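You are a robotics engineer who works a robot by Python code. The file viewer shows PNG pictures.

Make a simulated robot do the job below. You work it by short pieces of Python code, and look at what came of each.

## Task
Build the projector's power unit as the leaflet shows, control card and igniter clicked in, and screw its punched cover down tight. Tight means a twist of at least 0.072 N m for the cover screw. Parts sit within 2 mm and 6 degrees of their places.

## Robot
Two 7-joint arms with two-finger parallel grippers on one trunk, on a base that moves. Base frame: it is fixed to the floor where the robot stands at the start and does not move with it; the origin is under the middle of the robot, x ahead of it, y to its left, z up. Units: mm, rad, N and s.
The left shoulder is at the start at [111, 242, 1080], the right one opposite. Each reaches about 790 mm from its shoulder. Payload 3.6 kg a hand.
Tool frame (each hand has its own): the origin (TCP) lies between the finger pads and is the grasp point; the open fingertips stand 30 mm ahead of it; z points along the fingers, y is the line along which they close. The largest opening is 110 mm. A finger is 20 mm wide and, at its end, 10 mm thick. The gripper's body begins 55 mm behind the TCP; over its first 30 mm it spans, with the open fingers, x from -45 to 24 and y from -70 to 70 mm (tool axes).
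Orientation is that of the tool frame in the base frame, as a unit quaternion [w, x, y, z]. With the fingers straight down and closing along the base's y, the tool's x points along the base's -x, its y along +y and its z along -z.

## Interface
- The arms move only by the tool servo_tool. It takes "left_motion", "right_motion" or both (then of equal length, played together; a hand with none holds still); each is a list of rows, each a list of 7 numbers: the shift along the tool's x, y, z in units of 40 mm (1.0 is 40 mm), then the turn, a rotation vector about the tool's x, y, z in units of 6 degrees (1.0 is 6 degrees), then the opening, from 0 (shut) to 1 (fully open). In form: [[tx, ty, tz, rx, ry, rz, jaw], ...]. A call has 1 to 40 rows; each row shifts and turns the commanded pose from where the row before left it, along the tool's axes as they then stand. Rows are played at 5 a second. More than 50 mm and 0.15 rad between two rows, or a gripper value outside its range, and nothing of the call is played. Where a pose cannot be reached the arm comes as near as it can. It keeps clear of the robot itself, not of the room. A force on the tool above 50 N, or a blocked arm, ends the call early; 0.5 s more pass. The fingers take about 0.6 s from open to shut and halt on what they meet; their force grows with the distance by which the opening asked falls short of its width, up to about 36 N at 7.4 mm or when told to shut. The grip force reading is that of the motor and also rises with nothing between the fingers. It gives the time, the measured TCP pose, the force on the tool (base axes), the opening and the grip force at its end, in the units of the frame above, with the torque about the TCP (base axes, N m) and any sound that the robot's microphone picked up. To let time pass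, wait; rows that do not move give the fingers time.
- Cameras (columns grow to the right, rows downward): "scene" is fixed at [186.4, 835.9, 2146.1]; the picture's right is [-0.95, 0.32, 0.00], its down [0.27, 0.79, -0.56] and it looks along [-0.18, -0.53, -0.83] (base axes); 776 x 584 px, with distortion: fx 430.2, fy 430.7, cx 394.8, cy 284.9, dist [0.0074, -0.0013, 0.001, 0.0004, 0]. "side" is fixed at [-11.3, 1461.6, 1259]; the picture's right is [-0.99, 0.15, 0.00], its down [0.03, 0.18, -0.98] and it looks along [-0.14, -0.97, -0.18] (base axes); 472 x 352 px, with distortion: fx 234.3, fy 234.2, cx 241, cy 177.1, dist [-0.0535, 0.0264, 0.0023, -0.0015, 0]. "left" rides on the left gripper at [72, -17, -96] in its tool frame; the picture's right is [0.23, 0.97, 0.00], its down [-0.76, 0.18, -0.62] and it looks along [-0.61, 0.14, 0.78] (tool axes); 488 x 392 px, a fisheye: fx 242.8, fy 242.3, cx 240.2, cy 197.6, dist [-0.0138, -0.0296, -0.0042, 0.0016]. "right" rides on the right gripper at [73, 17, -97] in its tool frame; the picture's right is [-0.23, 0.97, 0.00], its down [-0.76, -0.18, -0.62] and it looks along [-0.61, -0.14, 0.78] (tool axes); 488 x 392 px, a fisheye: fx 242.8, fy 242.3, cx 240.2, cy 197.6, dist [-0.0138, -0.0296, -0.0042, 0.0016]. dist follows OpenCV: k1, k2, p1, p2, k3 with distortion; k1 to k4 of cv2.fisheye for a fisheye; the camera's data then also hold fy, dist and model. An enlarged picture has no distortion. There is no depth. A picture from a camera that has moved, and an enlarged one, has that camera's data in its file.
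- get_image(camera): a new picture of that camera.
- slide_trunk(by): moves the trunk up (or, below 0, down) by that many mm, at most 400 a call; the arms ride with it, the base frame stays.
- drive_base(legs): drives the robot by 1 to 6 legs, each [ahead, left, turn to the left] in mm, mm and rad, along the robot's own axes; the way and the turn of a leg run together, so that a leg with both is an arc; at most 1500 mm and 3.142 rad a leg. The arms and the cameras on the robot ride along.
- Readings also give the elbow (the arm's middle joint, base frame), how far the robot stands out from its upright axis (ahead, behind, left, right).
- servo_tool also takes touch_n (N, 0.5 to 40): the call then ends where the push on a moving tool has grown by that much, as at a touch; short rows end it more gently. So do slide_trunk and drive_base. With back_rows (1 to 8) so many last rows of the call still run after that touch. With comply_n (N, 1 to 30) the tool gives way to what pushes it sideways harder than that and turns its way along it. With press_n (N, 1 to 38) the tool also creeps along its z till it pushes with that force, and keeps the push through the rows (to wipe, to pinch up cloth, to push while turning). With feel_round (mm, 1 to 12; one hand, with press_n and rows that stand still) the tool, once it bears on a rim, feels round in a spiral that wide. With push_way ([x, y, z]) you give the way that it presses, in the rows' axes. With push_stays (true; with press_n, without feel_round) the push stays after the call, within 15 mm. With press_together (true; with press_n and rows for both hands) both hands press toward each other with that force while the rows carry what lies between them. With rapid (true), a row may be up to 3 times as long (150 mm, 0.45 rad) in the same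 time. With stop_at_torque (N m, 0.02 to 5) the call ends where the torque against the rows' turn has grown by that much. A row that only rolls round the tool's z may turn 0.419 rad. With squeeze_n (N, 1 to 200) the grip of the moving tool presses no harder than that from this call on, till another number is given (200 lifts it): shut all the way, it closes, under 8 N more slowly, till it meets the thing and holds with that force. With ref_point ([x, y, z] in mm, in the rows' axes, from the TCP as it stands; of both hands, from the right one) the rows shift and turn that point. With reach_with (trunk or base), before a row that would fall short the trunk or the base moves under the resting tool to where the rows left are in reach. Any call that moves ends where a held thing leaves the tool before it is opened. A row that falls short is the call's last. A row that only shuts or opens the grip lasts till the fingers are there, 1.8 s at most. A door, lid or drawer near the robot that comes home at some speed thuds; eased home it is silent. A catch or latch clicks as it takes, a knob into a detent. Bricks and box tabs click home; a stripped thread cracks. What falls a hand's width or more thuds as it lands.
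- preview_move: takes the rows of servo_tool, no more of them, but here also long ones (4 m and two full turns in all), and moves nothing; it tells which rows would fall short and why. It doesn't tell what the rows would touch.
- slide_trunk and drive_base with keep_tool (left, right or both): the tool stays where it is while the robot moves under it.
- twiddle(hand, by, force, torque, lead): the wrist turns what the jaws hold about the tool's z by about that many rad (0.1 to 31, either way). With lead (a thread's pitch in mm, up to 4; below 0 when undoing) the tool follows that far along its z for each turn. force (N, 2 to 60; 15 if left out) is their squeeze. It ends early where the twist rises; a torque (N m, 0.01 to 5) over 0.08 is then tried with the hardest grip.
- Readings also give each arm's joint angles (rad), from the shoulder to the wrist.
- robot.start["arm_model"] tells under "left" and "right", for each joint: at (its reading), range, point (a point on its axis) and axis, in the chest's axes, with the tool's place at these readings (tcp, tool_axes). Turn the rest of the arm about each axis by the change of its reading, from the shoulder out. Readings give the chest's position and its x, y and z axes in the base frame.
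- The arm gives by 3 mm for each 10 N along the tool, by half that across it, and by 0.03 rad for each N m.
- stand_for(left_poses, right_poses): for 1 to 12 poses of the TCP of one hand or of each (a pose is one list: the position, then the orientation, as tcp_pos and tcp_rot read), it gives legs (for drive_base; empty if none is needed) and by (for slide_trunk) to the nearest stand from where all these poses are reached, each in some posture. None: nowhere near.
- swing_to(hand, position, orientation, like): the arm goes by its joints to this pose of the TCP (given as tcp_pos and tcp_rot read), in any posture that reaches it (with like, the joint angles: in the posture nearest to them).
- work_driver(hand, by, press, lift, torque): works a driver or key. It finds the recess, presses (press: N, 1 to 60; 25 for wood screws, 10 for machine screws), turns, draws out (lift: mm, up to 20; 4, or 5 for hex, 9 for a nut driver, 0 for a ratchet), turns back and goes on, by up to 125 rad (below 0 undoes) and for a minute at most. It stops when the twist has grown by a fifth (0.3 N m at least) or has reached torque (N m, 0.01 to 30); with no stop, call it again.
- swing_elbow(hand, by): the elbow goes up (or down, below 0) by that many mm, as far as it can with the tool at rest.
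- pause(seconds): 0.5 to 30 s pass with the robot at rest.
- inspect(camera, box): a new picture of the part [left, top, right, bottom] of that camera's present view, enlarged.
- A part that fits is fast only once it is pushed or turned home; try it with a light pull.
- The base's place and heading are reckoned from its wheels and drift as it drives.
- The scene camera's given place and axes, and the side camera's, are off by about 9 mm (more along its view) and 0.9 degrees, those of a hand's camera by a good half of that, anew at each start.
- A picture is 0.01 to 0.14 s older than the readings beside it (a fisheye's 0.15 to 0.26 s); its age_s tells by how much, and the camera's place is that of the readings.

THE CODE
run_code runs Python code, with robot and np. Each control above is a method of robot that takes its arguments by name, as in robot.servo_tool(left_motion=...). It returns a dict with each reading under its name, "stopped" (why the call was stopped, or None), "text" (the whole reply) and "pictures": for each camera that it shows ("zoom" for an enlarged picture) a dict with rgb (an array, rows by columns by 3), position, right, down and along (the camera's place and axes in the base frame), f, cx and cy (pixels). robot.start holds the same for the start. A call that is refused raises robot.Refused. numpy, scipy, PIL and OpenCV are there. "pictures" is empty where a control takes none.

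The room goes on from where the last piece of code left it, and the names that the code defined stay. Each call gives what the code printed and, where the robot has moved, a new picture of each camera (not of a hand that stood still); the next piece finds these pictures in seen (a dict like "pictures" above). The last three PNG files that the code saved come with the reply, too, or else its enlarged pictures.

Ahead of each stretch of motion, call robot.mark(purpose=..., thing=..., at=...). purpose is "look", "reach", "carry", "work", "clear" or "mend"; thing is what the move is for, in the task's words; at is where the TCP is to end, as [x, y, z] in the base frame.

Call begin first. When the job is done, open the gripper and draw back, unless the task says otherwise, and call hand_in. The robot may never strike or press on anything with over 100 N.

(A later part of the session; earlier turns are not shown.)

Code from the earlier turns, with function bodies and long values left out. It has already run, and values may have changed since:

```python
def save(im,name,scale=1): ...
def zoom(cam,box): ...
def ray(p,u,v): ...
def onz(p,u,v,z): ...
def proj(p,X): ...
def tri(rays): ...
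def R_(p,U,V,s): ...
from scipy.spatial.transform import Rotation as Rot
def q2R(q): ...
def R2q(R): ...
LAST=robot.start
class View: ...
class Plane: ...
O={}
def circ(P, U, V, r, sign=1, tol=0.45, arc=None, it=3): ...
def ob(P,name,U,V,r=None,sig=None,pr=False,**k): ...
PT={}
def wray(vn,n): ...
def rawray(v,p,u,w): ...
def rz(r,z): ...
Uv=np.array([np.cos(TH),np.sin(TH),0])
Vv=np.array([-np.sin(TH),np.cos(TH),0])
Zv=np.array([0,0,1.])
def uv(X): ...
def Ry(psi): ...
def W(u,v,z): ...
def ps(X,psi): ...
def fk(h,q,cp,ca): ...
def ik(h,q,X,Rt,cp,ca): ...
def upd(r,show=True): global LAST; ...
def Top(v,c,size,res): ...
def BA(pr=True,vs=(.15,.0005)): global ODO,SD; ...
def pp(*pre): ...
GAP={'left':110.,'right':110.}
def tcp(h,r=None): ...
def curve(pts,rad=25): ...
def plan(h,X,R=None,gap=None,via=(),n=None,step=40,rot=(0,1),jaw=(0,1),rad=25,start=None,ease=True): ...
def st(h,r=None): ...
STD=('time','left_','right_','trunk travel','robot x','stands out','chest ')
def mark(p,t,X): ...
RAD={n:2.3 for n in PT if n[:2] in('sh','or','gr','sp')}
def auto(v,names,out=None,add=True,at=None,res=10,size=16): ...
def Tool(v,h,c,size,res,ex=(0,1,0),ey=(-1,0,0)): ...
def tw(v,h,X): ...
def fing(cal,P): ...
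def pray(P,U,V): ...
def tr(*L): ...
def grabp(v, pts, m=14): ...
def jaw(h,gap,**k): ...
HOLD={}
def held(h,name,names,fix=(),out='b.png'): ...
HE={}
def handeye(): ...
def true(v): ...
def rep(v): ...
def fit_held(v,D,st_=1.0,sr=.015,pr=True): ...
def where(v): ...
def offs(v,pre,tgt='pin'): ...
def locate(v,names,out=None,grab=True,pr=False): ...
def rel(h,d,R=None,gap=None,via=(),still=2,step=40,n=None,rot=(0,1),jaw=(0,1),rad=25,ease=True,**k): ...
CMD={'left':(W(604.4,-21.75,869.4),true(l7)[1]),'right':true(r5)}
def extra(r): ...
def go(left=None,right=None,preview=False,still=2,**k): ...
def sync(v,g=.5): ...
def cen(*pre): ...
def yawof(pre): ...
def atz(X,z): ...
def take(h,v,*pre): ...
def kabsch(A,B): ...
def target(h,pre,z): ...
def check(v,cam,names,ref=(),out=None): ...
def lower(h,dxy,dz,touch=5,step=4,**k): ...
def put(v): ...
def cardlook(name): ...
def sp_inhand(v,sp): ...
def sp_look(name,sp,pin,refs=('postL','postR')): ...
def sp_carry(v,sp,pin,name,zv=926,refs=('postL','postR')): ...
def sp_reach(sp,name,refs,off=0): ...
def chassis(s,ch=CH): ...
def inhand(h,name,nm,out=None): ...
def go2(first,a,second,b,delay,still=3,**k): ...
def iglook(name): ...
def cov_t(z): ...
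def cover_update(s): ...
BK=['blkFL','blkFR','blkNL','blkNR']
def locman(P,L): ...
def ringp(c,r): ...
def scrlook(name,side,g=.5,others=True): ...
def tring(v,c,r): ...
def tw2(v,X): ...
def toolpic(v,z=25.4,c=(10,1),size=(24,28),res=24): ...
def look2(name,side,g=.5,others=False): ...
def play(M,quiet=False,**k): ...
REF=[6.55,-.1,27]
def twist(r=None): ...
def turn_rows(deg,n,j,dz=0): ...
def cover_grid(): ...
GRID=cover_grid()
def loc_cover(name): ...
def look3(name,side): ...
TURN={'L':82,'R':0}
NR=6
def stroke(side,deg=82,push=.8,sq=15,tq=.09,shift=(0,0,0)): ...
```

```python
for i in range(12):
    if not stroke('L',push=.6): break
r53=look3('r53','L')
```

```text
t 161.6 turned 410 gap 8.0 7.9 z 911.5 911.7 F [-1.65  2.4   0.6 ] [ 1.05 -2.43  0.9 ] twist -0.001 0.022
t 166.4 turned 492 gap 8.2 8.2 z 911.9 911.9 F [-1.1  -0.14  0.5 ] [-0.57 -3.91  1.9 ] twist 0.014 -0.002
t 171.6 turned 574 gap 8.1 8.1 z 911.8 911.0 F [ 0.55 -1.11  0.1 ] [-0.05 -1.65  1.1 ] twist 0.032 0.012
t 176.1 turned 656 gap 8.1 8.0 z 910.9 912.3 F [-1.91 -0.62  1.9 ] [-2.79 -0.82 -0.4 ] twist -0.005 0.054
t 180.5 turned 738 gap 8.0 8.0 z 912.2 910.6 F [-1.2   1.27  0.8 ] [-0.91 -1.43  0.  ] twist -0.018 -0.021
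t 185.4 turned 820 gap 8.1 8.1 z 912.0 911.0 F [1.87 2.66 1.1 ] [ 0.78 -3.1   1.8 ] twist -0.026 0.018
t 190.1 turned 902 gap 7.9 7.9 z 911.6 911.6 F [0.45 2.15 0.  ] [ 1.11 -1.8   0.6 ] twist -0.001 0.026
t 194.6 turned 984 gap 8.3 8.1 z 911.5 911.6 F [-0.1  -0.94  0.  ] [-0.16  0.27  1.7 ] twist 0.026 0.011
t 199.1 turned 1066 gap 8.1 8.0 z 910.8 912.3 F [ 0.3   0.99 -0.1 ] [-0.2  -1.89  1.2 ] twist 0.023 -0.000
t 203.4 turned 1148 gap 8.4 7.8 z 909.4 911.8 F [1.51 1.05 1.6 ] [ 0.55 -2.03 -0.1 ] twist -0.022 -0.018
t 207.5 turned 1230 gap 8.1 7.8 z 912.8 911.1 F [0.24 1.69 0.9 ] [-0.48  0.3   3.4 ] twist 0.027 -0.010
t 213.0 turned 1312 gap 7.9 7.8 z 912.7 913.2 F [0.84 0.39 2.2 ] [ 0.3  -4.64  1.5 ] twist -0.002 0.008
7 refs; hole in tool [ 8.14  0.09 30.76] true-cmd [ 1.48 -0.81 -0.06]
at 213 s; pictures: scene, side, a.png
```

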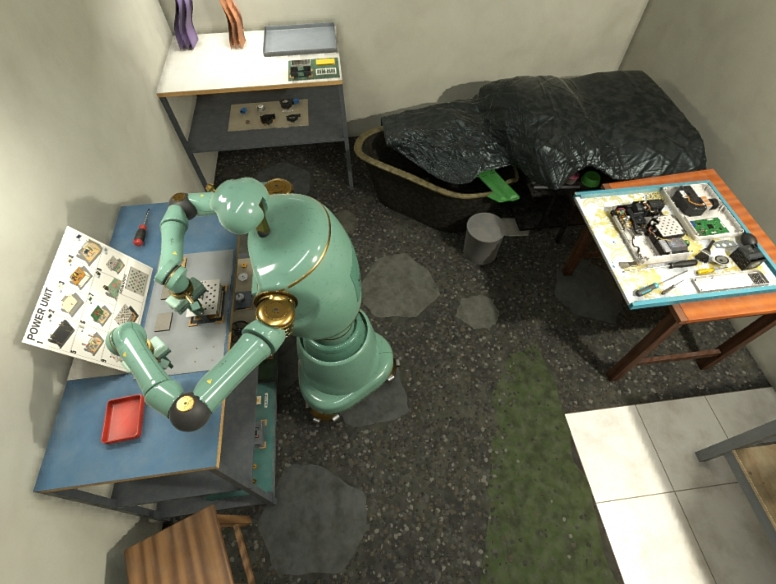

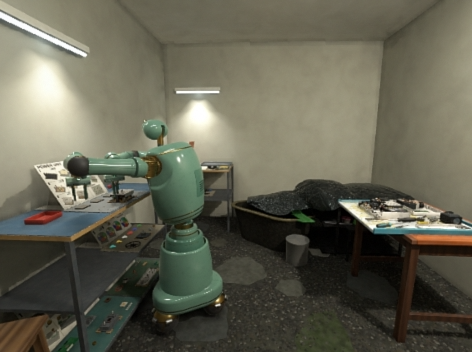

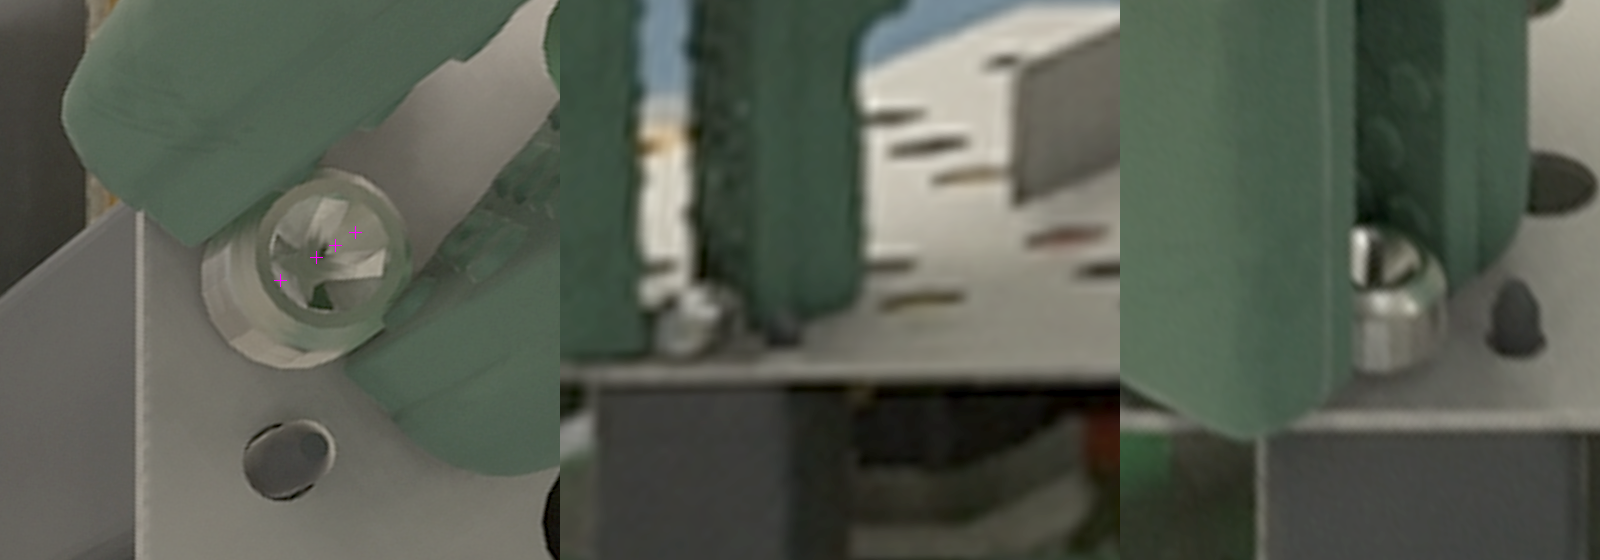

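```python
for i in range(7):
    if not stroke('L',push=.6,shift=W(-.8,.5,.2) if i==0 else(0,0,0)) or twist()>.065: break
r54=look3('r54','L')
```

```text
t 217.9 turned 1394 gap 8.3 8.2 z 911.9 910.3 F [ 0.4  -2.27  0.5 ] [0.18 1.06 1.1 ] twist -0.013 -0.014
t 222.3 turned 1476 gap 7.8 7.5 z 913.6 912.5 F [ 0.73 -1.48  1.4 ] [-0.4 -0.5  4. ] twist -0.001 0.036
t 226.7 turned 1558 gap 8.2 8.1 z 910.4 910.5 F [ 0.01 -0.51  0.6 ] [ 1.03 -2.33  0.1 ] twist 0.037 0.023
t 231.3 turned 1640 gap 7.6 7.5 z 911.5 911.8 F [-0.99 -1.55  1.6 ] [ 1.2  -1.27  5.1 ] twist 0.007 0.029
t 236.4 turned 1722 gap 8.2 8.1 z 910.3 911.2 F [ 1.87 -1.53  0.7 ] [0.19 0.55 1.5 ] twist 0.034 -0.037
t 241.0 turned 1804 gap 8.0 7.8 z 912.7 911.4 F [ 2.25 -1.86  0.9 ] [1.62 1.48 1.4 ] twist -0.009 0.014
  > stopped in row 3 (right hand): the torque grew by the amount asked; the commanded pose is now the measured one
t 245.1 turned 1886 gap 8.1 7.5 z 911.6 912.4 F [-1.43 -0.93  1.6 ] [-0.36  1.15  0.6 ] twist -0.008 -0.002
9 refs; hole in tool [ 6.61 -0.21 32.02] true-cmd [ 0.17 -0.22 -0.4 ]
at 245 s; pictures: scene, right, side, a.png
```

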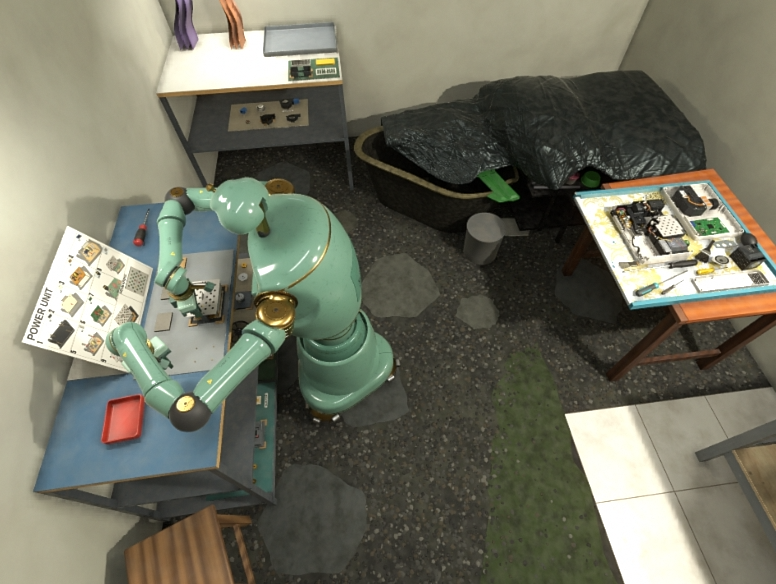

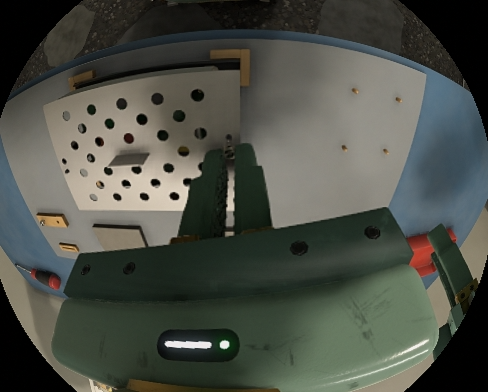

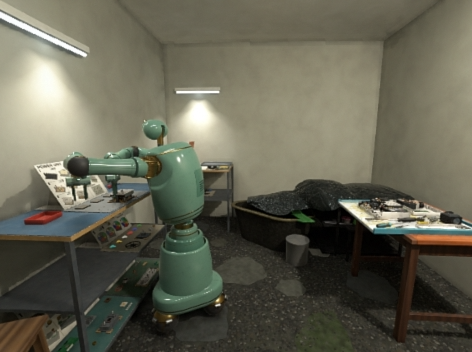

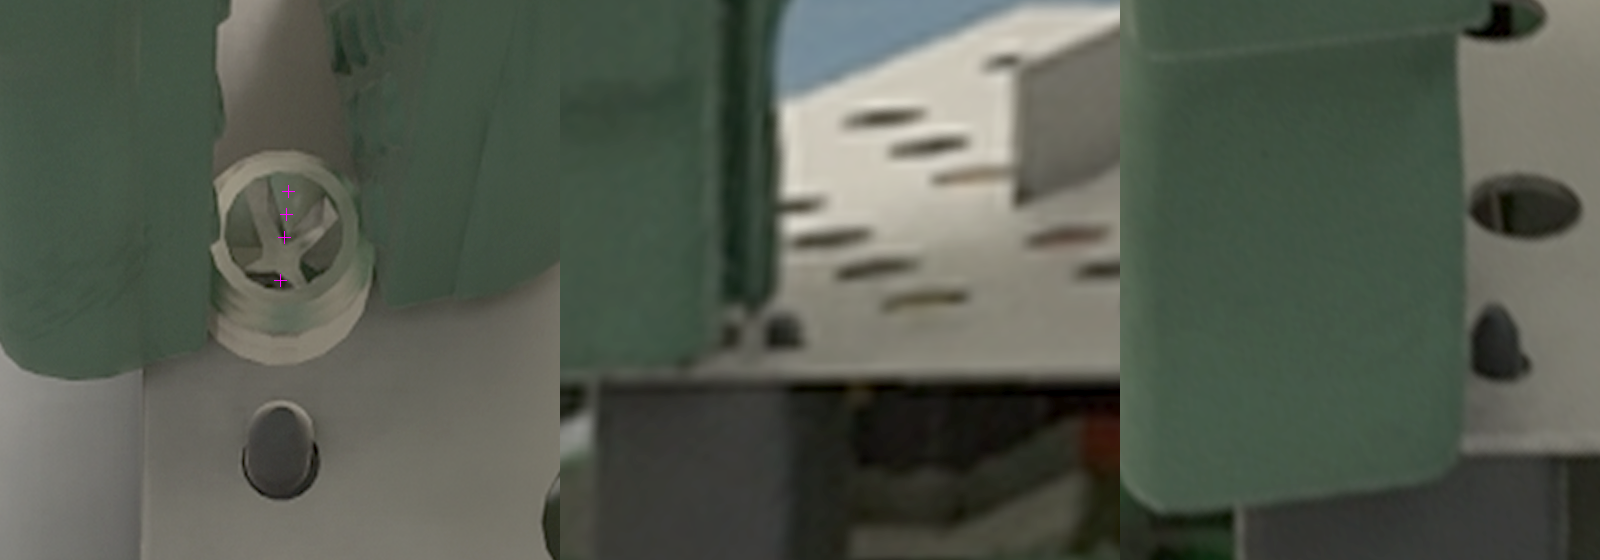

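```python
def snug(deg,n=3,**k):
    r=play({'right':turn_rows(deg,n,0)+[[0]*7]},quiet=True,ref_point=REF,**k);a=twist()
    upd(robot.pause(seconds=.5),False);st('right');print('twist %.3f %.3f'%(a,twist()));return (a+twist())/2
for i in range(3):
    if snug(3)>.095: break
print(LAST['text'])
r55=look3('r55','L')
```

```text
right t 246.5 uvz [565.81  43.72 912.4 ] psi 0.23 lean(u,v) mrad [-4.12 -9.11] F [-1.38 -0.71 -0.2 ] T [-0.01  0.07  0.01] gap 7.5 grip 24.2
twist 0.040 0.008
right t 247.9 uvz [565.64  43.58 912.4 ] psi -2.41 lean(u,v) mrad [  4.29 -11.38] F [ 1.16 -2.    1.3 ] T [-0.03 -0.04  0.02] gap 7.4 grip 23.9
twist 0.060 0.006
right t 249.3 uvz [566.2   42.88 911.7 ] psi -5.73 lean(u,v) mrad [  1.99 -11.83] F [-0.89 -1.53  2.1 ] T [-0.01  0.02  0.02] gap 7.4 grip 24.7
twist -0.001 0.011
time: 249.3
left_tcp_pos: [677.2, 107.1, 930.3]
left_tcp_rot: [0.002, 0.497, 0.868, 0.0]
left_force: [0.4, -0.2, 0.1]
left_mean force: [-0.1, 0.08, 0.09]
left_wrist_torque: [-0.01, -0.01, 0.0]
left_finger_gap: 39.0
left_gripper_force: 0.0
left_joint angles: [2.07, 1.019, -1.733, 1.976, 2.311, -1.897, 0.731]
left_elbow: [537.5, 360.8, 1118.4]
right_tcp_pos: [562.2, -79.7, 911.7]
right_tcp_rot: [0.0, 0.05, 0.999, -0.006]
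right_force: [-1.2, -1.3, 2.1]
right_mean force: [-1.34, -0.62, 1.54]
right_wrist_torque: [-0.01, 0.02, 0.02]
right_finger_gap: 7.4
right_gripper_force: 24.7
right_joint angles: [1.97, 0.019, -1.635, 1.721, -2.005, 1.81, -2.133]
right_elbow: [504.2, -361.0, 1122.9]
trunk travel left (down, up): [-198.0, 566.0]
robot x, y, heading: [140.8, -54.3, -0.216]
stands out: [545.0, 298.0, 561.0, 298.0]
chest position: [230.4, -75.5, 1085.1]
chest axes: [[0.9438, -0.2104, -0.255], [0.2176, 0.976, 0.0], [0.2489, -0.0554, 0.967]]
9 refs; hole in tool [ 6.71 -0.33 32.15] true-cmd [ 0.15  0.29 -0.26]
at 249 s; pictures: scene, right, side, a.png
```

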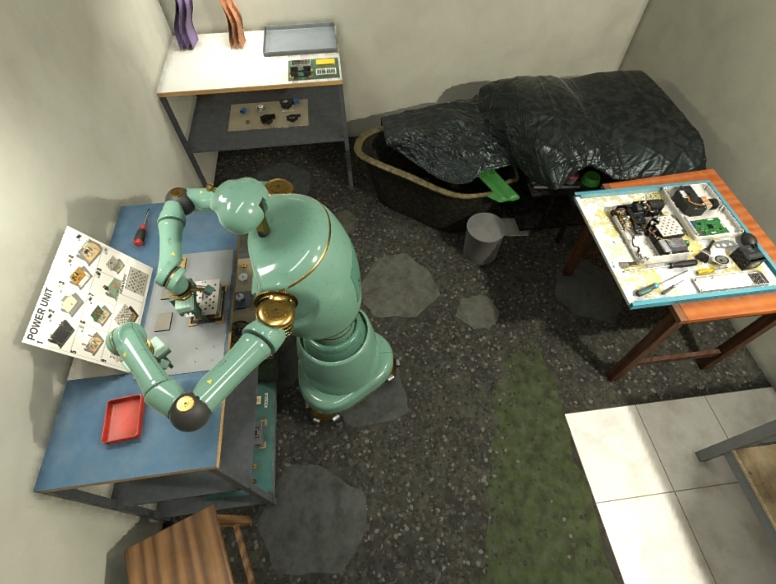

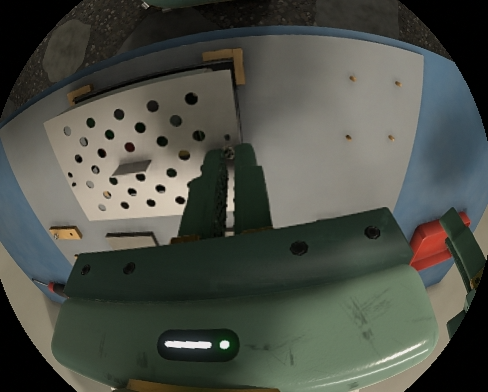

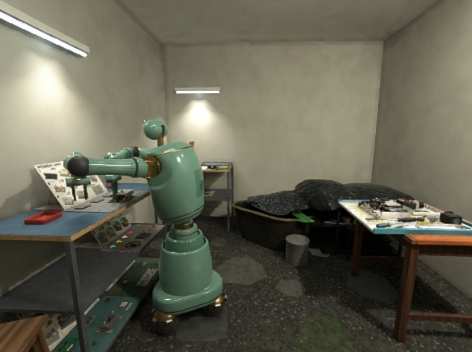

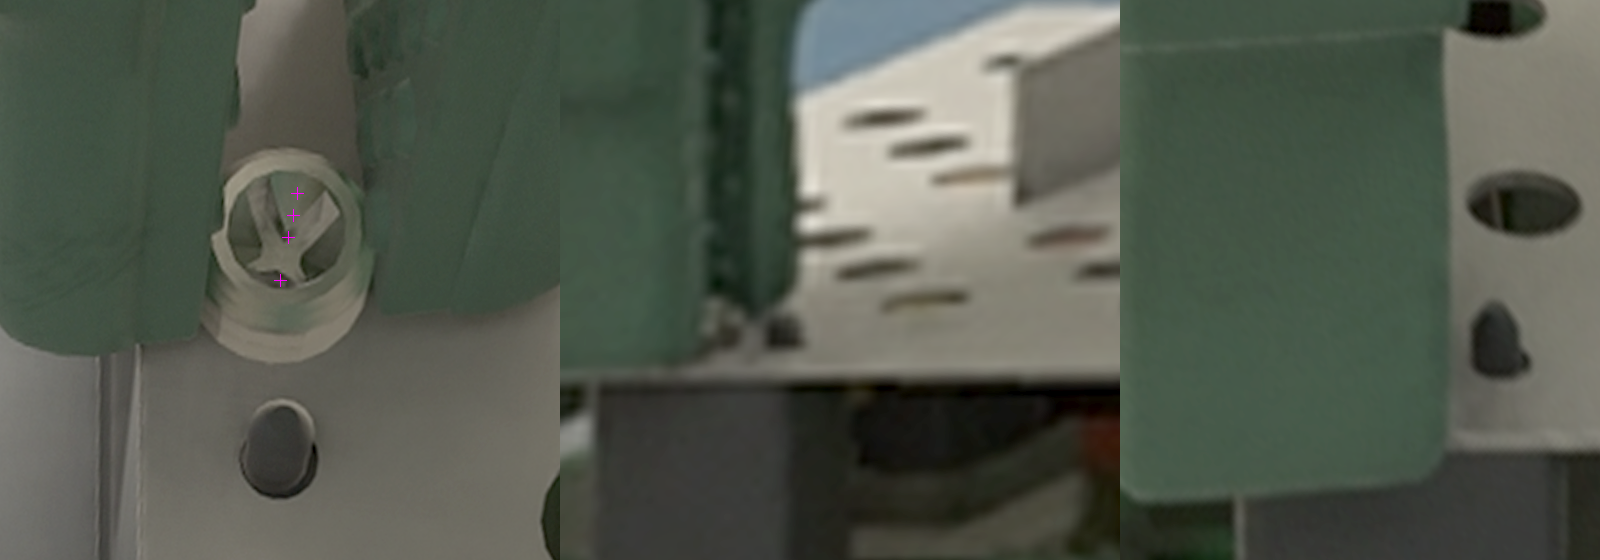

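```python
CMD['right']=true(r55)
def firm(side,ps,x=5,h=.8,tq=.13,deg=44,n=11):
    global REF
    hole=PT['cvs'+side];REF=[x,0,27]
    jaw('right',15)
    go(right=dict(X=hole-Ry(ps)@np.array([x,0,30+h]),R=ps),still=0)
    jaw('right',0,squeeze_n=200)
    r=play({'right':turn_rows(deg,n,0)},ref_point=REF,stop_at_torque=tq);print('twist',twist())
firm('L',11)
r56=look3('r56','L')
```

```text
right t 250.0 uvz [565.51  44.16 910.4 ] psi -5.73 lean(u,v) mrad [ -0.32 -10.19] F [ 0.52  0.42 -0.8 ] T [0.04 0.02 0.01] gap 15.2 grip 0.0
  > left_mean force: [0.04, -0.13, -0.01]
  > right_mean force: [-0.48, -0.18, 0.85]
  > right joints allow a turn about the tool's z of: [5.585, -0.873]
right t 250.9 uvz [564.17  45.61 912.3 ] psi 11.59 lean(u,v) mrad [1.28 2.52] F [1.68 1.19 3.2 ] T [-0.01  0.02 -0.01] gap 15.2 grip 0.1
  > right joints allow a turn about the tool's z of: [5.934, -0.524]
right t 251.5 uvz [564.15  45.2  912.4 ] psi 11.93 lean(u,v) mrad [0.64 4.42] F [1.55 0.85 4.3 ] T [ 0.01 -0.02  0.01] gap 7.8 grip 36.4
  > left_mean force: [-0.02, -0.43, 0.14]
  > right_mean force: [1.78, 1.26, 4.62]
  > right joints allow a turn about the tool's z of: [5.934, -0.524]
right t 255.6 uvz [563.53  41.99 910.2 ] psi -18.87 lean(u,v) mrad [-4.3   5.78] F [-1.97  0.59  1.1 ] T [-0.01  0.01 -0.06] gap 7.9 grip 36.4
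  > right joints allow a turn about the tool's z of: [5.411, -1.047]
  > stopped in row 9 (right hand): the torque grew by the amount asked; the commanded pose is now the measured one
twist -0.05841849366383039
9 refs; hole in tool [ 4.81 -0.48 31.4 ] true-cmd [ 0.62 -0.44  1.19]
at 256 s; pictures: scene, right, side, a.png
```

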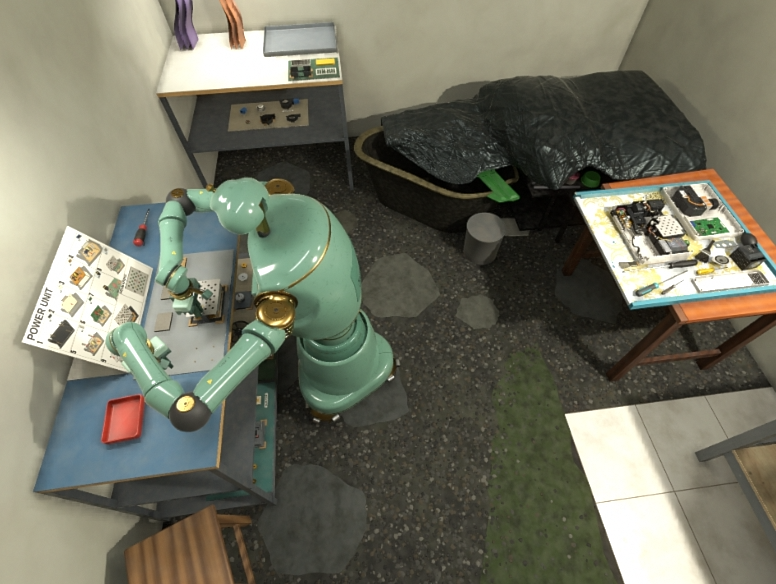

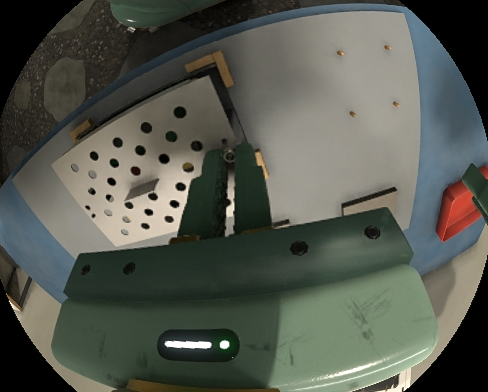

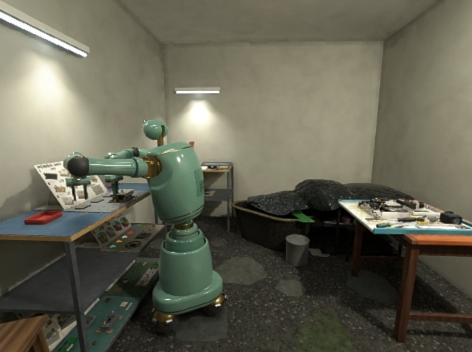

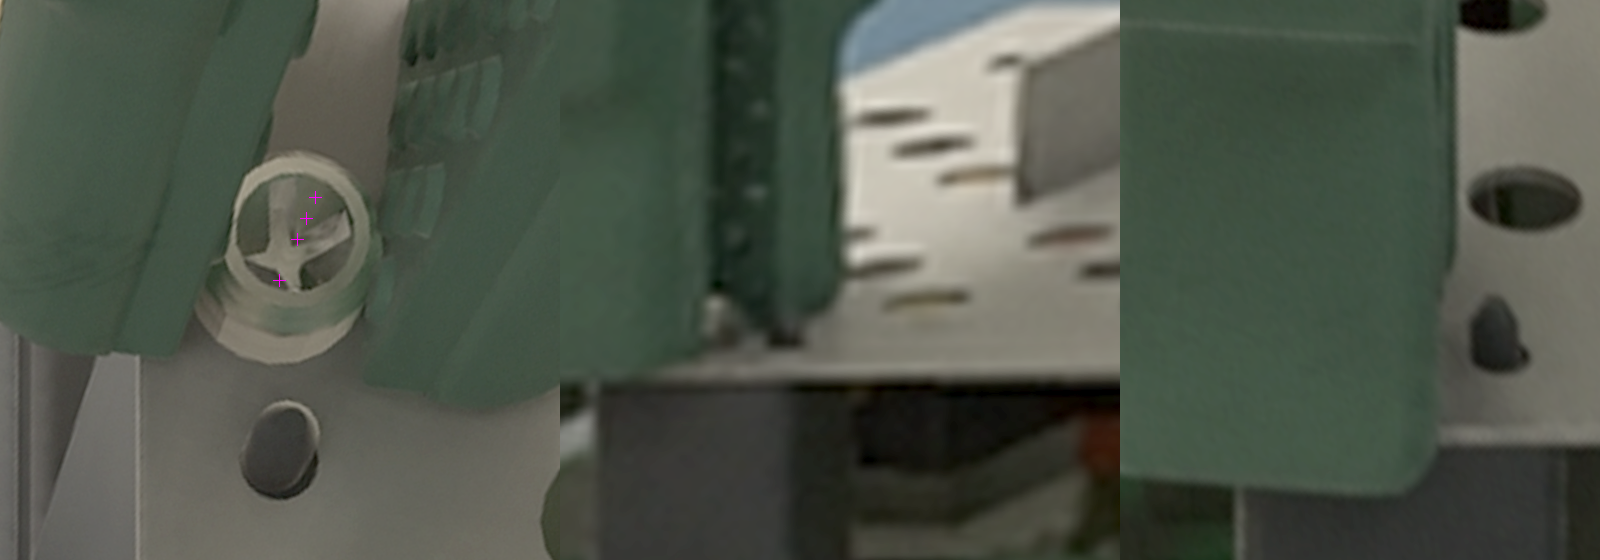

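```python
upd(robot.pause(seconds=.5),False);st('right');print(LAST['right_mean force'],twist())
CMD['right']=true(r56)
r=play({'right':turn_rows(18,6,0)},ref_point=REF,stop_at_torque=.15);print('twist',twist())
upd(robot.pause(seconds=.5),False);st('right');print(LAST['right_mean force'],twist())
r57=look3('r57','L')
```

```text
right t 256.1 uvz [563.53  41.99 910.2 ] psi -18.64 lean(u,v) mrad [-2.32  5.88] F [-1.87  0.1   0.5 ] T [-0.03  0.04 -0.02] gap 7.9 grip 36.1
[-1.54, 0.43, 1.44] -0.02079789658974254
right t 258.0 uvz [563.74  40.09 910.4 ] psi -29.91 lean(u,v) mrad [-1.73  6.08] F [ 0.64  0.35 -1.9 ] T [-0.05  0.02 -0.04] gap 7.8 grip 36.1
  > right joints allow a turn about the tool's z of: [5.236, -1.222]
  > stopped in row 6 (right hand): the torque grew by the amount asked; the commanded pose is now the measured one
twist -0.03726671661348564
right t 258.5 uvz [563.72  40.19 910.4 ] psi -29.91 lean(u,v) mrad [-1.73  6.08] F [ 0.44  0.81 -2.3 ] T [-0.07 -0.02 -0.01] gap 7.8 grip 36.1
[0.69, -0.06, -1.38] -0.005360785412061257
7 refs; hole in tool [ 5.41 -0.51 31.19] true-cmd [0.9  0.53 0.77]
at 258 s; pictures: scene, right, side, a.png
```

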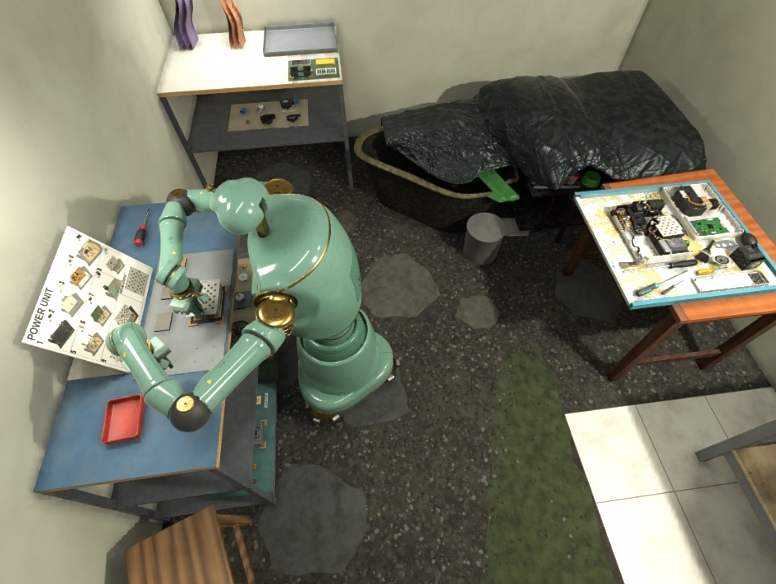

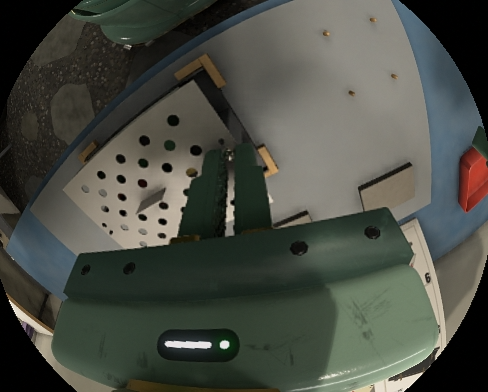

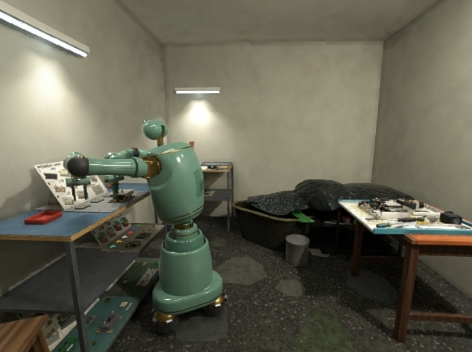

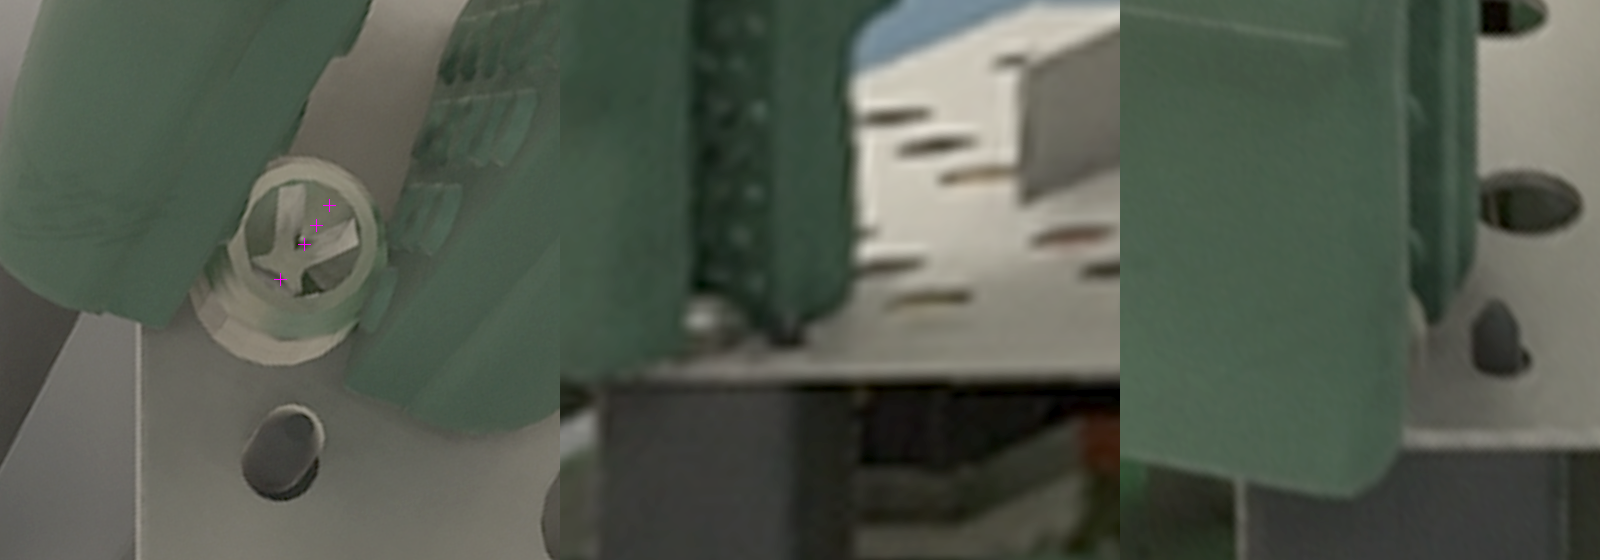

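```python
CMD['right']=true(r57);HOLD['right']={}
p=CMD['right'][0];G=atz(PT['scr2'],871)-5.8*Vv
mark('clear','cover screw',atz(p,942))
jaw('right',16)
mark('reach','cover screw',atz(G,864))
go(right=dict(X=G,R=-102.4,gap=20,via=[atz(p,945),atz(G,935)],rad=18,step=36,jaw=(.3,.7),rot=(.12,.8)),still=3)
s58=View('s58','scene').grab([170,270,240,335]);an=['cvsR','cvFL','cvNL','cvNR','cvF3','cvN3','cvF4'];cover_update(s58);GRID=cover_grid();PT['cvFR']=PT['h36_-48']
r58=View('r58','right').grabw([W(u,v,833) for u in(662,690) for v in(-185,-252)])
O['r58']=Top(r58,W(676,-216,832.3),(80,50),13);O['r58'].show('a.png',pts=[PT[n] for n in BK+['scr2']],gamma=.7);rep(r58);print(O['r58'].px([PT[n] for n in BK]))
l58=grabp(View('l58','left'),[PT['cvsL']]);d58=View('d58','side').grab([95,175,140,205],step=45)
save(np.hstack([Plane(l58,PT['cvsL'],(36,30),14,ex=-Uv,ey=-Zv).show(None,gamma=.8),Plane(d58,PT['cvsL']+5*Zv,(90,42),10,ex=-Uv,ey=-Zv).show(None,gamma=.8)]),'b.png')
```

```text
right t 259.3 uvz [563.71  39.78 910.5 ] psi -29.91 lean(u,v) mrad [-1.73  6.08] F [-0.35 -0.28  0.9 ] T [-0.02  0.03 -0.01] gap 15.8 grip 0.2
  > left_mean force: [-0.06, -0.03, 0.23]
  > right_mean force: [-0.49, -0.28, -0.97]
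  > right joints allow a turn about the tool's z of: [5.236, -1.222]
right t 263.7 uvz [ 678.29 -240.15  871.7 ] psi -101.86 lean(u,v) mrad [0.93 4.38] F [ 0.16 -0.27 -0.4 ] T [-0.04 -0.02  0.01] gap 18.6 grip 0.1
  > left_mean force: [0.22, -0.59, 0.16]
  > right_mean force: [0.03, -0.09, 0.08]
  > right joints allow a turn about the tool's z of: [4.538, -1.92]
s58 cvsR d(u,v) 0.02 -0.36 r 2.53 e 0.74 c 0.94 
s58 cvFL d(u,v) -0.47 -0.12 r 3.87 e 0.50 c 0.94 
s58 cvNL d(u,v) -0.44 -0.39 r 3.83 e 0.51 c 0.96 
s58 cvNR d(u,v) -0.08 -0.50 r 3.90 e 0.44 c 0.95 
s58 cvF3 d(u,v) -0.26 -0.24 r 3.86 e 0.49 c 0.93 
s58 cvN3 d(u,v) -0.27 -0.38 r 3.80 e 0.58 c 0.96 
s58 cvF4 d(u,v) -0.14 -0.25 r 3.89 e 0.59 c 0.88 
cvsL [558.77  41.68 880.  ] [0.43 0.36 0.36]
cvsR [559.03 -88.32 880.  ] [0.53 0.38 0.36]
r58 true [ 678.   -242.11  871.55] true-read [-0.29 -1.96 -0.15] true-camread [-0.07 -0.72  0.08] rot [-0.82  0.16 -2.4 ]
[[144.86 194.04]
 [950.95 194.04]
 [144.86 453.92]
 [950.95 453.92]]
at 264 s; pictures: scene, right, side, a.png, b.png
```

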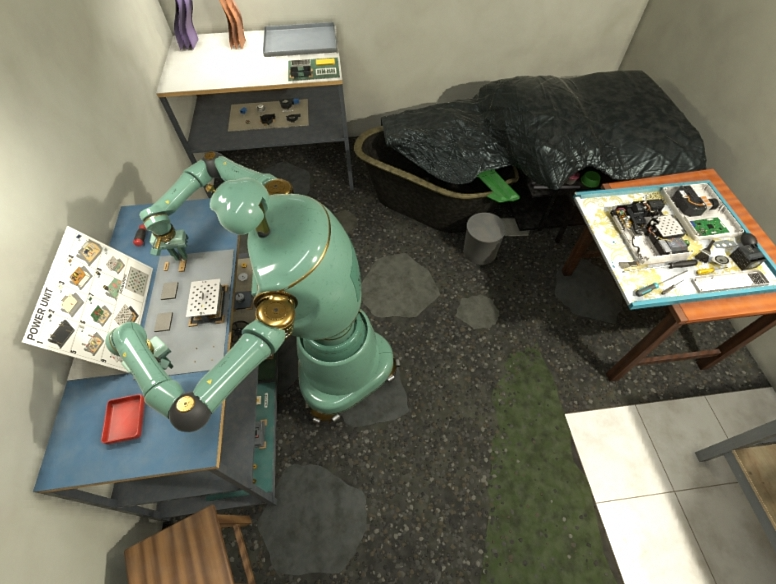

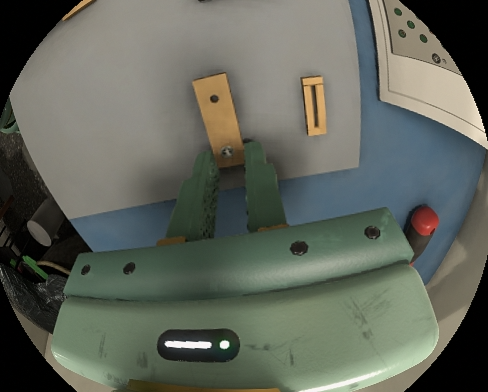

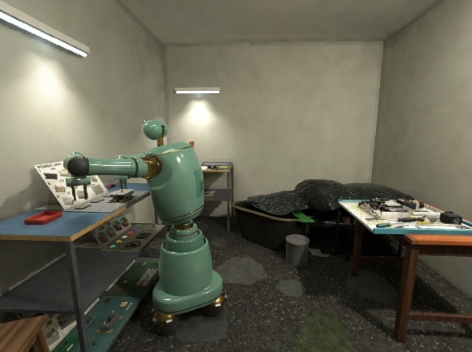

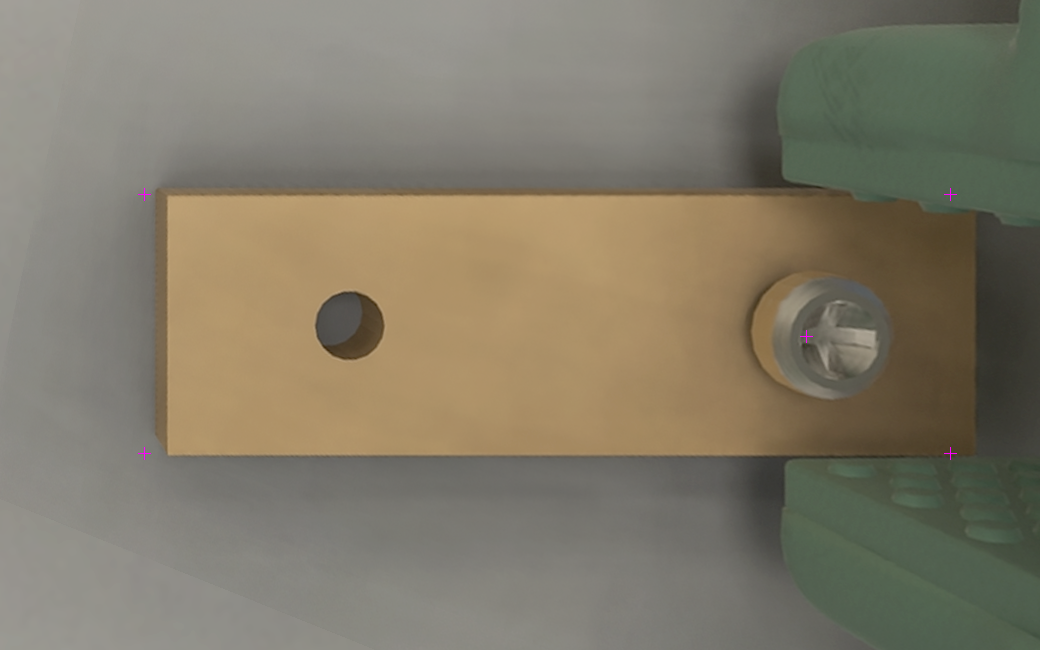

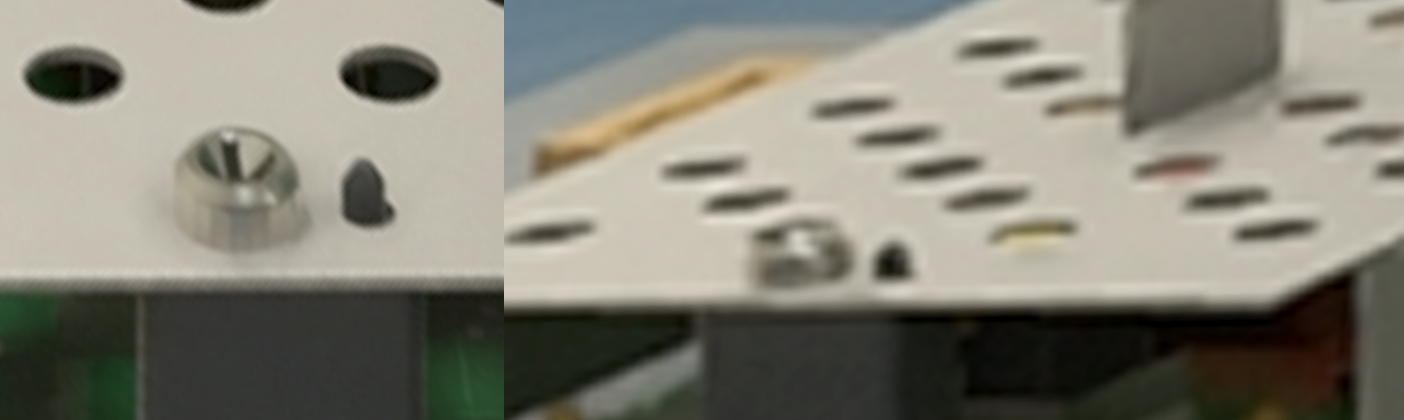

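```python
locman(O['r58'],dict(blkFL=(167,195),blkNL=(167,455),blkNR=(975,455)));sync(r58,.9)
PT['scr2']=O['r58'].at(839,339,839.2);print(uv(PT['scr2']))
G=atz(PT['scr2'],864)-5.8*Vv
go(right=dict(X=G,R=-102.4,step=3.5),still=2,touch_n=4)
r59=View('r59','right').grabw([W(u,v,833) for u in(662,690) for v in(-185,-252)])
O['r59']=Top(r59,W(676,-216,832.3),(80,40),13);O['r59'].show('a.png',pts=[PT[n] for n in BK+['scr2']],gamma=.7);rep(r59);print(O['r59'].px([PT[n] for n in BK]))
```

```text
res 0.012391839050440723
r58 true [ 678.02 -240.5   871.27] true-read [-0.27 -0.35 -0.43] true-camread [-0.05  0.89 -0.2 ] rot [ 0.6   0.13 -2.81]
true-cmd [1.95 0.45 0.27] [ 4.98 -0.83  6.67]
[ 676.08 -235.25  839.2 ]
right t 264.9 uvz [ 675.21 -240.11  864.5 ] psi -102.25 lean(u,v) mrad [-2.5  -3.12] F [-0.1  -0.02  0.5 ] T [-0.03 -0.02 -0.02] gap 18.6 grip 0.0
  > left_mean force: [-0.31, -0.21, 0.04]
  > right_mean force: [-0.22, -0.14, 0.03]
  > right joints allow a turn about the tool's z of: [4.538, -1.92]
r59 true [ 676.1  -242.74  863.63] true-read [ 0.88 -2.63 -0.87] true-camread [-0.1  -0.81  0.16] rot [-1.94 -0.36 -3.39]
[[144.86 129.04]
 [950.95 129.04]
 [144.86 388.92]
 [950.95 388.92]]
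at 265 s; pictures: scene, right, side, a.png
```

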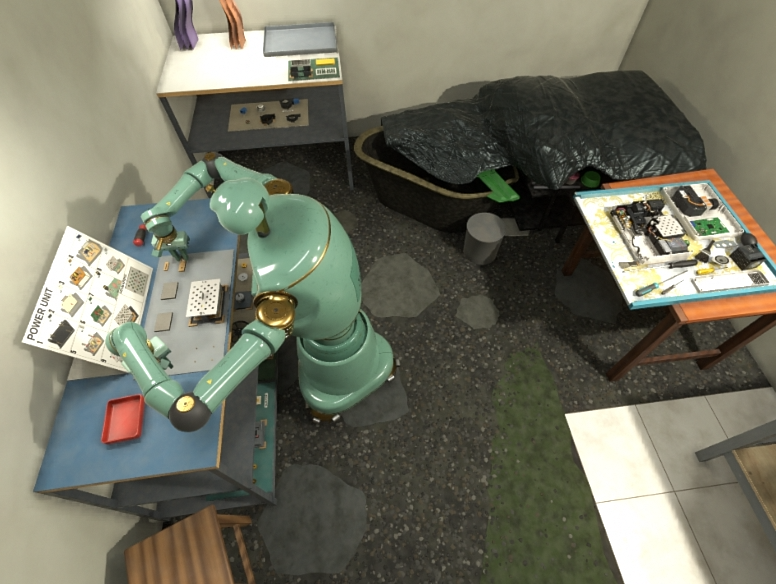

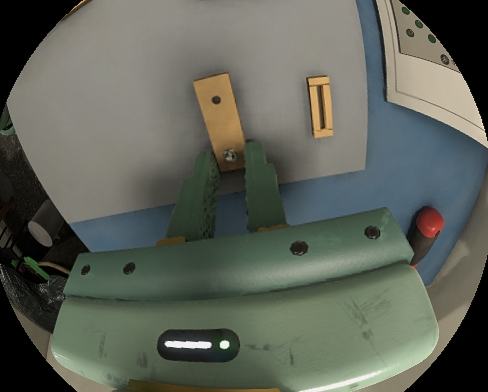

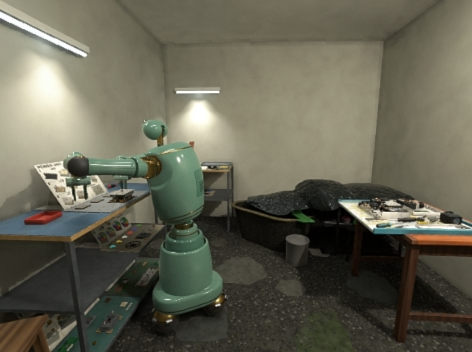

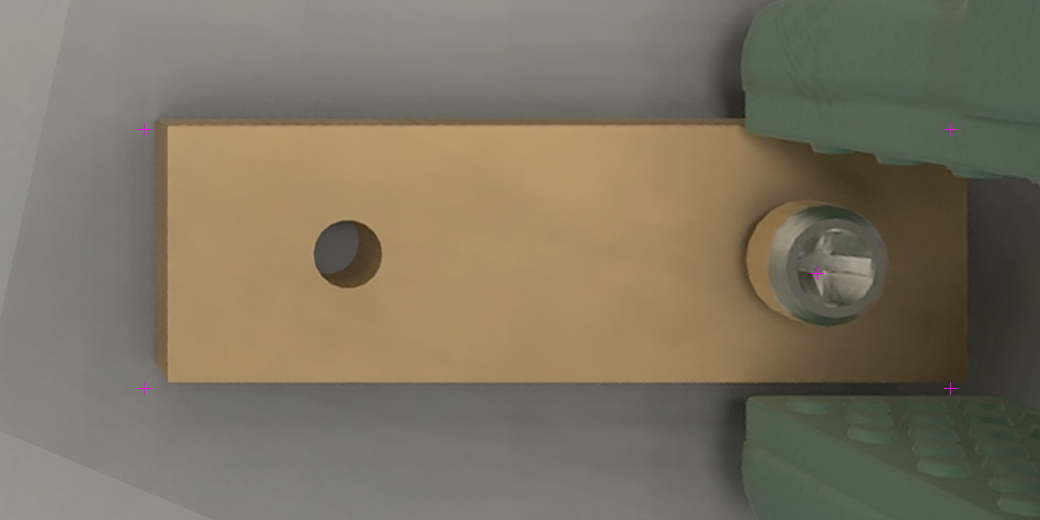

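```python
locman(O['r59'],dict(blkFL=(167,125),blkNL=(167,382),blkNR=(967,383)));sync(r59,.7)
take('right',r59,'scr2');print(HOLD['right']);HOLD['right']['scr2'][1]=-.1
p=CMD['right'][0];PS=-154
T=atz(PT['cvsR'],880+14+3.5)-Ry(PS)@HOLD['right']['scr2']
a=dict(X=T,R=PS,via=[atz(p,942),atz(T,942)],rad=18,step=30,rot=(.15,.85))
go(right=a,preview=True)
jaw('right',0,squeeze_n=25);assert 6.5<LAST['right_finger_gap']<10
mark('carry','cover screw',T-9*Zv)
go(right=a,still=3)
def look4(name,side,g):
    v,n=loc_cover(name);hole=PT['cvs'+side];p,R=true(v);print(n,'refs; hole in tool',(hole-p)@R);sync(v,g);grabp(v,[hole,hole+12*Zv],m=25);H=list(HOLD['right'].values())[0]
    P=toolpic(v,z=24.4,res=20);O['t'+name]=P
    a=P.show(None,gamma=.55,pts=[hole]);b=P.show(None,gamma=.55,lines=[tring(v,H,3.7),tring(v,H+[0,0,4.5],4.5),tring(v,H+[0,0,13.3],2.5)])
    save(np.hstack([a,b]),'a.png');return v
r60=look4('r60','R',.5)
```

```text
res 0.031041205589282583
r59 true [ 675.87 -240.92  864.64] true-read [ 0.66 -0.81  0.14] true-camread [-0.32  1.01  1.17] rot [-0.74  0.08 -3.08]
true-cmd [-0.21  0.12  0.64] [-3.85  2.59 -0.48]
{'scr2': array([ 5.77,  0.27, 25.42])}
14 every row is in reach
right t 265.9 uvz [ 675.68 -239.9   864.9 ] psi -102.25 lean(u,v) mrad [-2.5  -3.12] F [ 1.03 -0.49  1.  ] T [ 0.01 -0.07  0.02] gap 7.9 grip 29.0
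  > left_mean force: [0.01, 0.05, -0.02]
  > right_mean force: [0.54, -0.22, 0.81]
  > right joints allow a turn about the tool's z of: [4.538, -1.92]
right t 269.4 uvz [554.87 -90.46 921.5 ] psi -153.54 lean(u,v) mrad [ 0.86 -1.8 ] F [ 0.77  0.68 -0.1 ] T [-0.02  0.02  0.  ] gap 7.9 grip 29.1
  > left_mean force: [0.32, 0.27, 0.16]
  > right_mean force: [0.21, 0.2, -0.09]
  > right joints allow a turn about the tool's z of: [3.142, -3.491]
9 refs; hole in tool [ 5.64 -0.08 42.25]
true-cmd [-0.01  0.17 -0.67] [-2.26 -2.75  5.72]
at 269 s; pictures: scene, right, side, a.png
```

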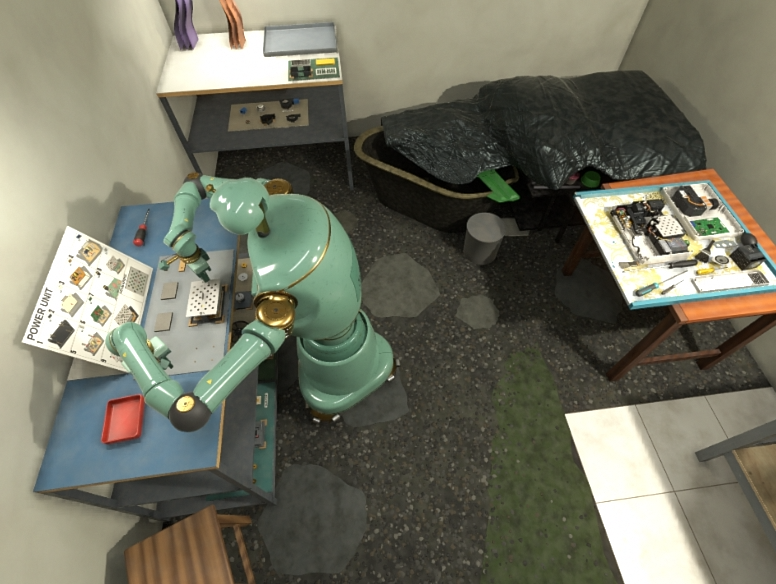

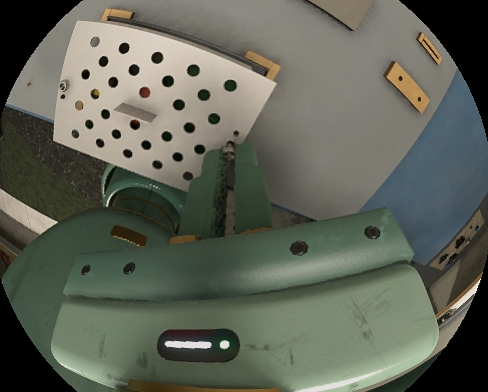

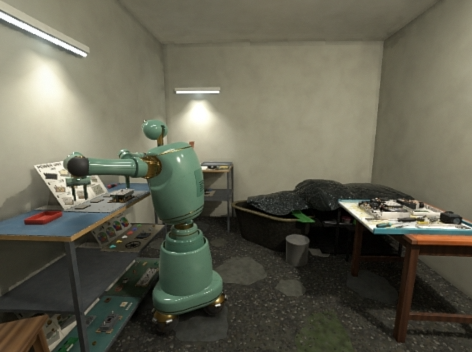

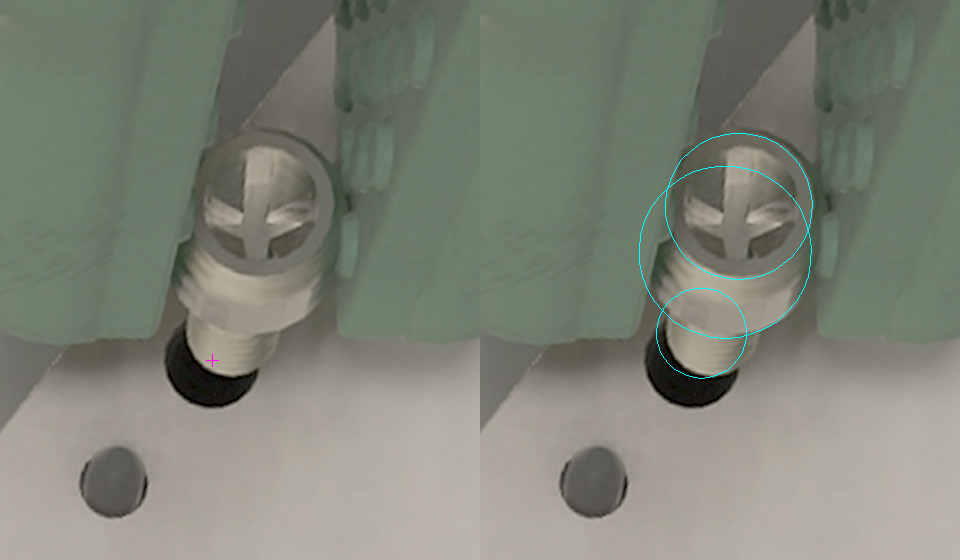

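```python
p=CMD['right'][0];R=true(r60)[1];d=R@np.array([-.1,.5,0])
go(right=dict(X=p+d-10.8*Zv,via=[p+d-1.5*Zv],rad=.5,step=1.2,ease=False),touch_n=5,still=3)
r61=look4('r61','R',0)
```

```text
right t 272.2 uvz [553.83 -91.3  913.  ] psi -153.76 lean(u,v) mrad [ 2.67 -0.94] F [-1.28 -0.69  1.5 ] T [-0.02 -0.02  0.02] gap 8.0 grip 21.4
  > left_mean force: [0.77, -0.13, -0.02]
  > right_mean force: [1.19, 1.58, 6.13]
  > right joints allow a turn about the tool's z of: [3.142, -3.491]
  > stopped in row 12 (right hand): the force on the tool changed by as much as was asked; the commanded pose now lies on the row's line, as far along as the tool got
9 refs; hole in tool [ 5.67 -0.29 33.33]
true-cmd [ 0.86 -0.7   0.32] [-0.87  0.16 -3.7 ]
at 272 s; pictures: scene, right, side, a.png
```

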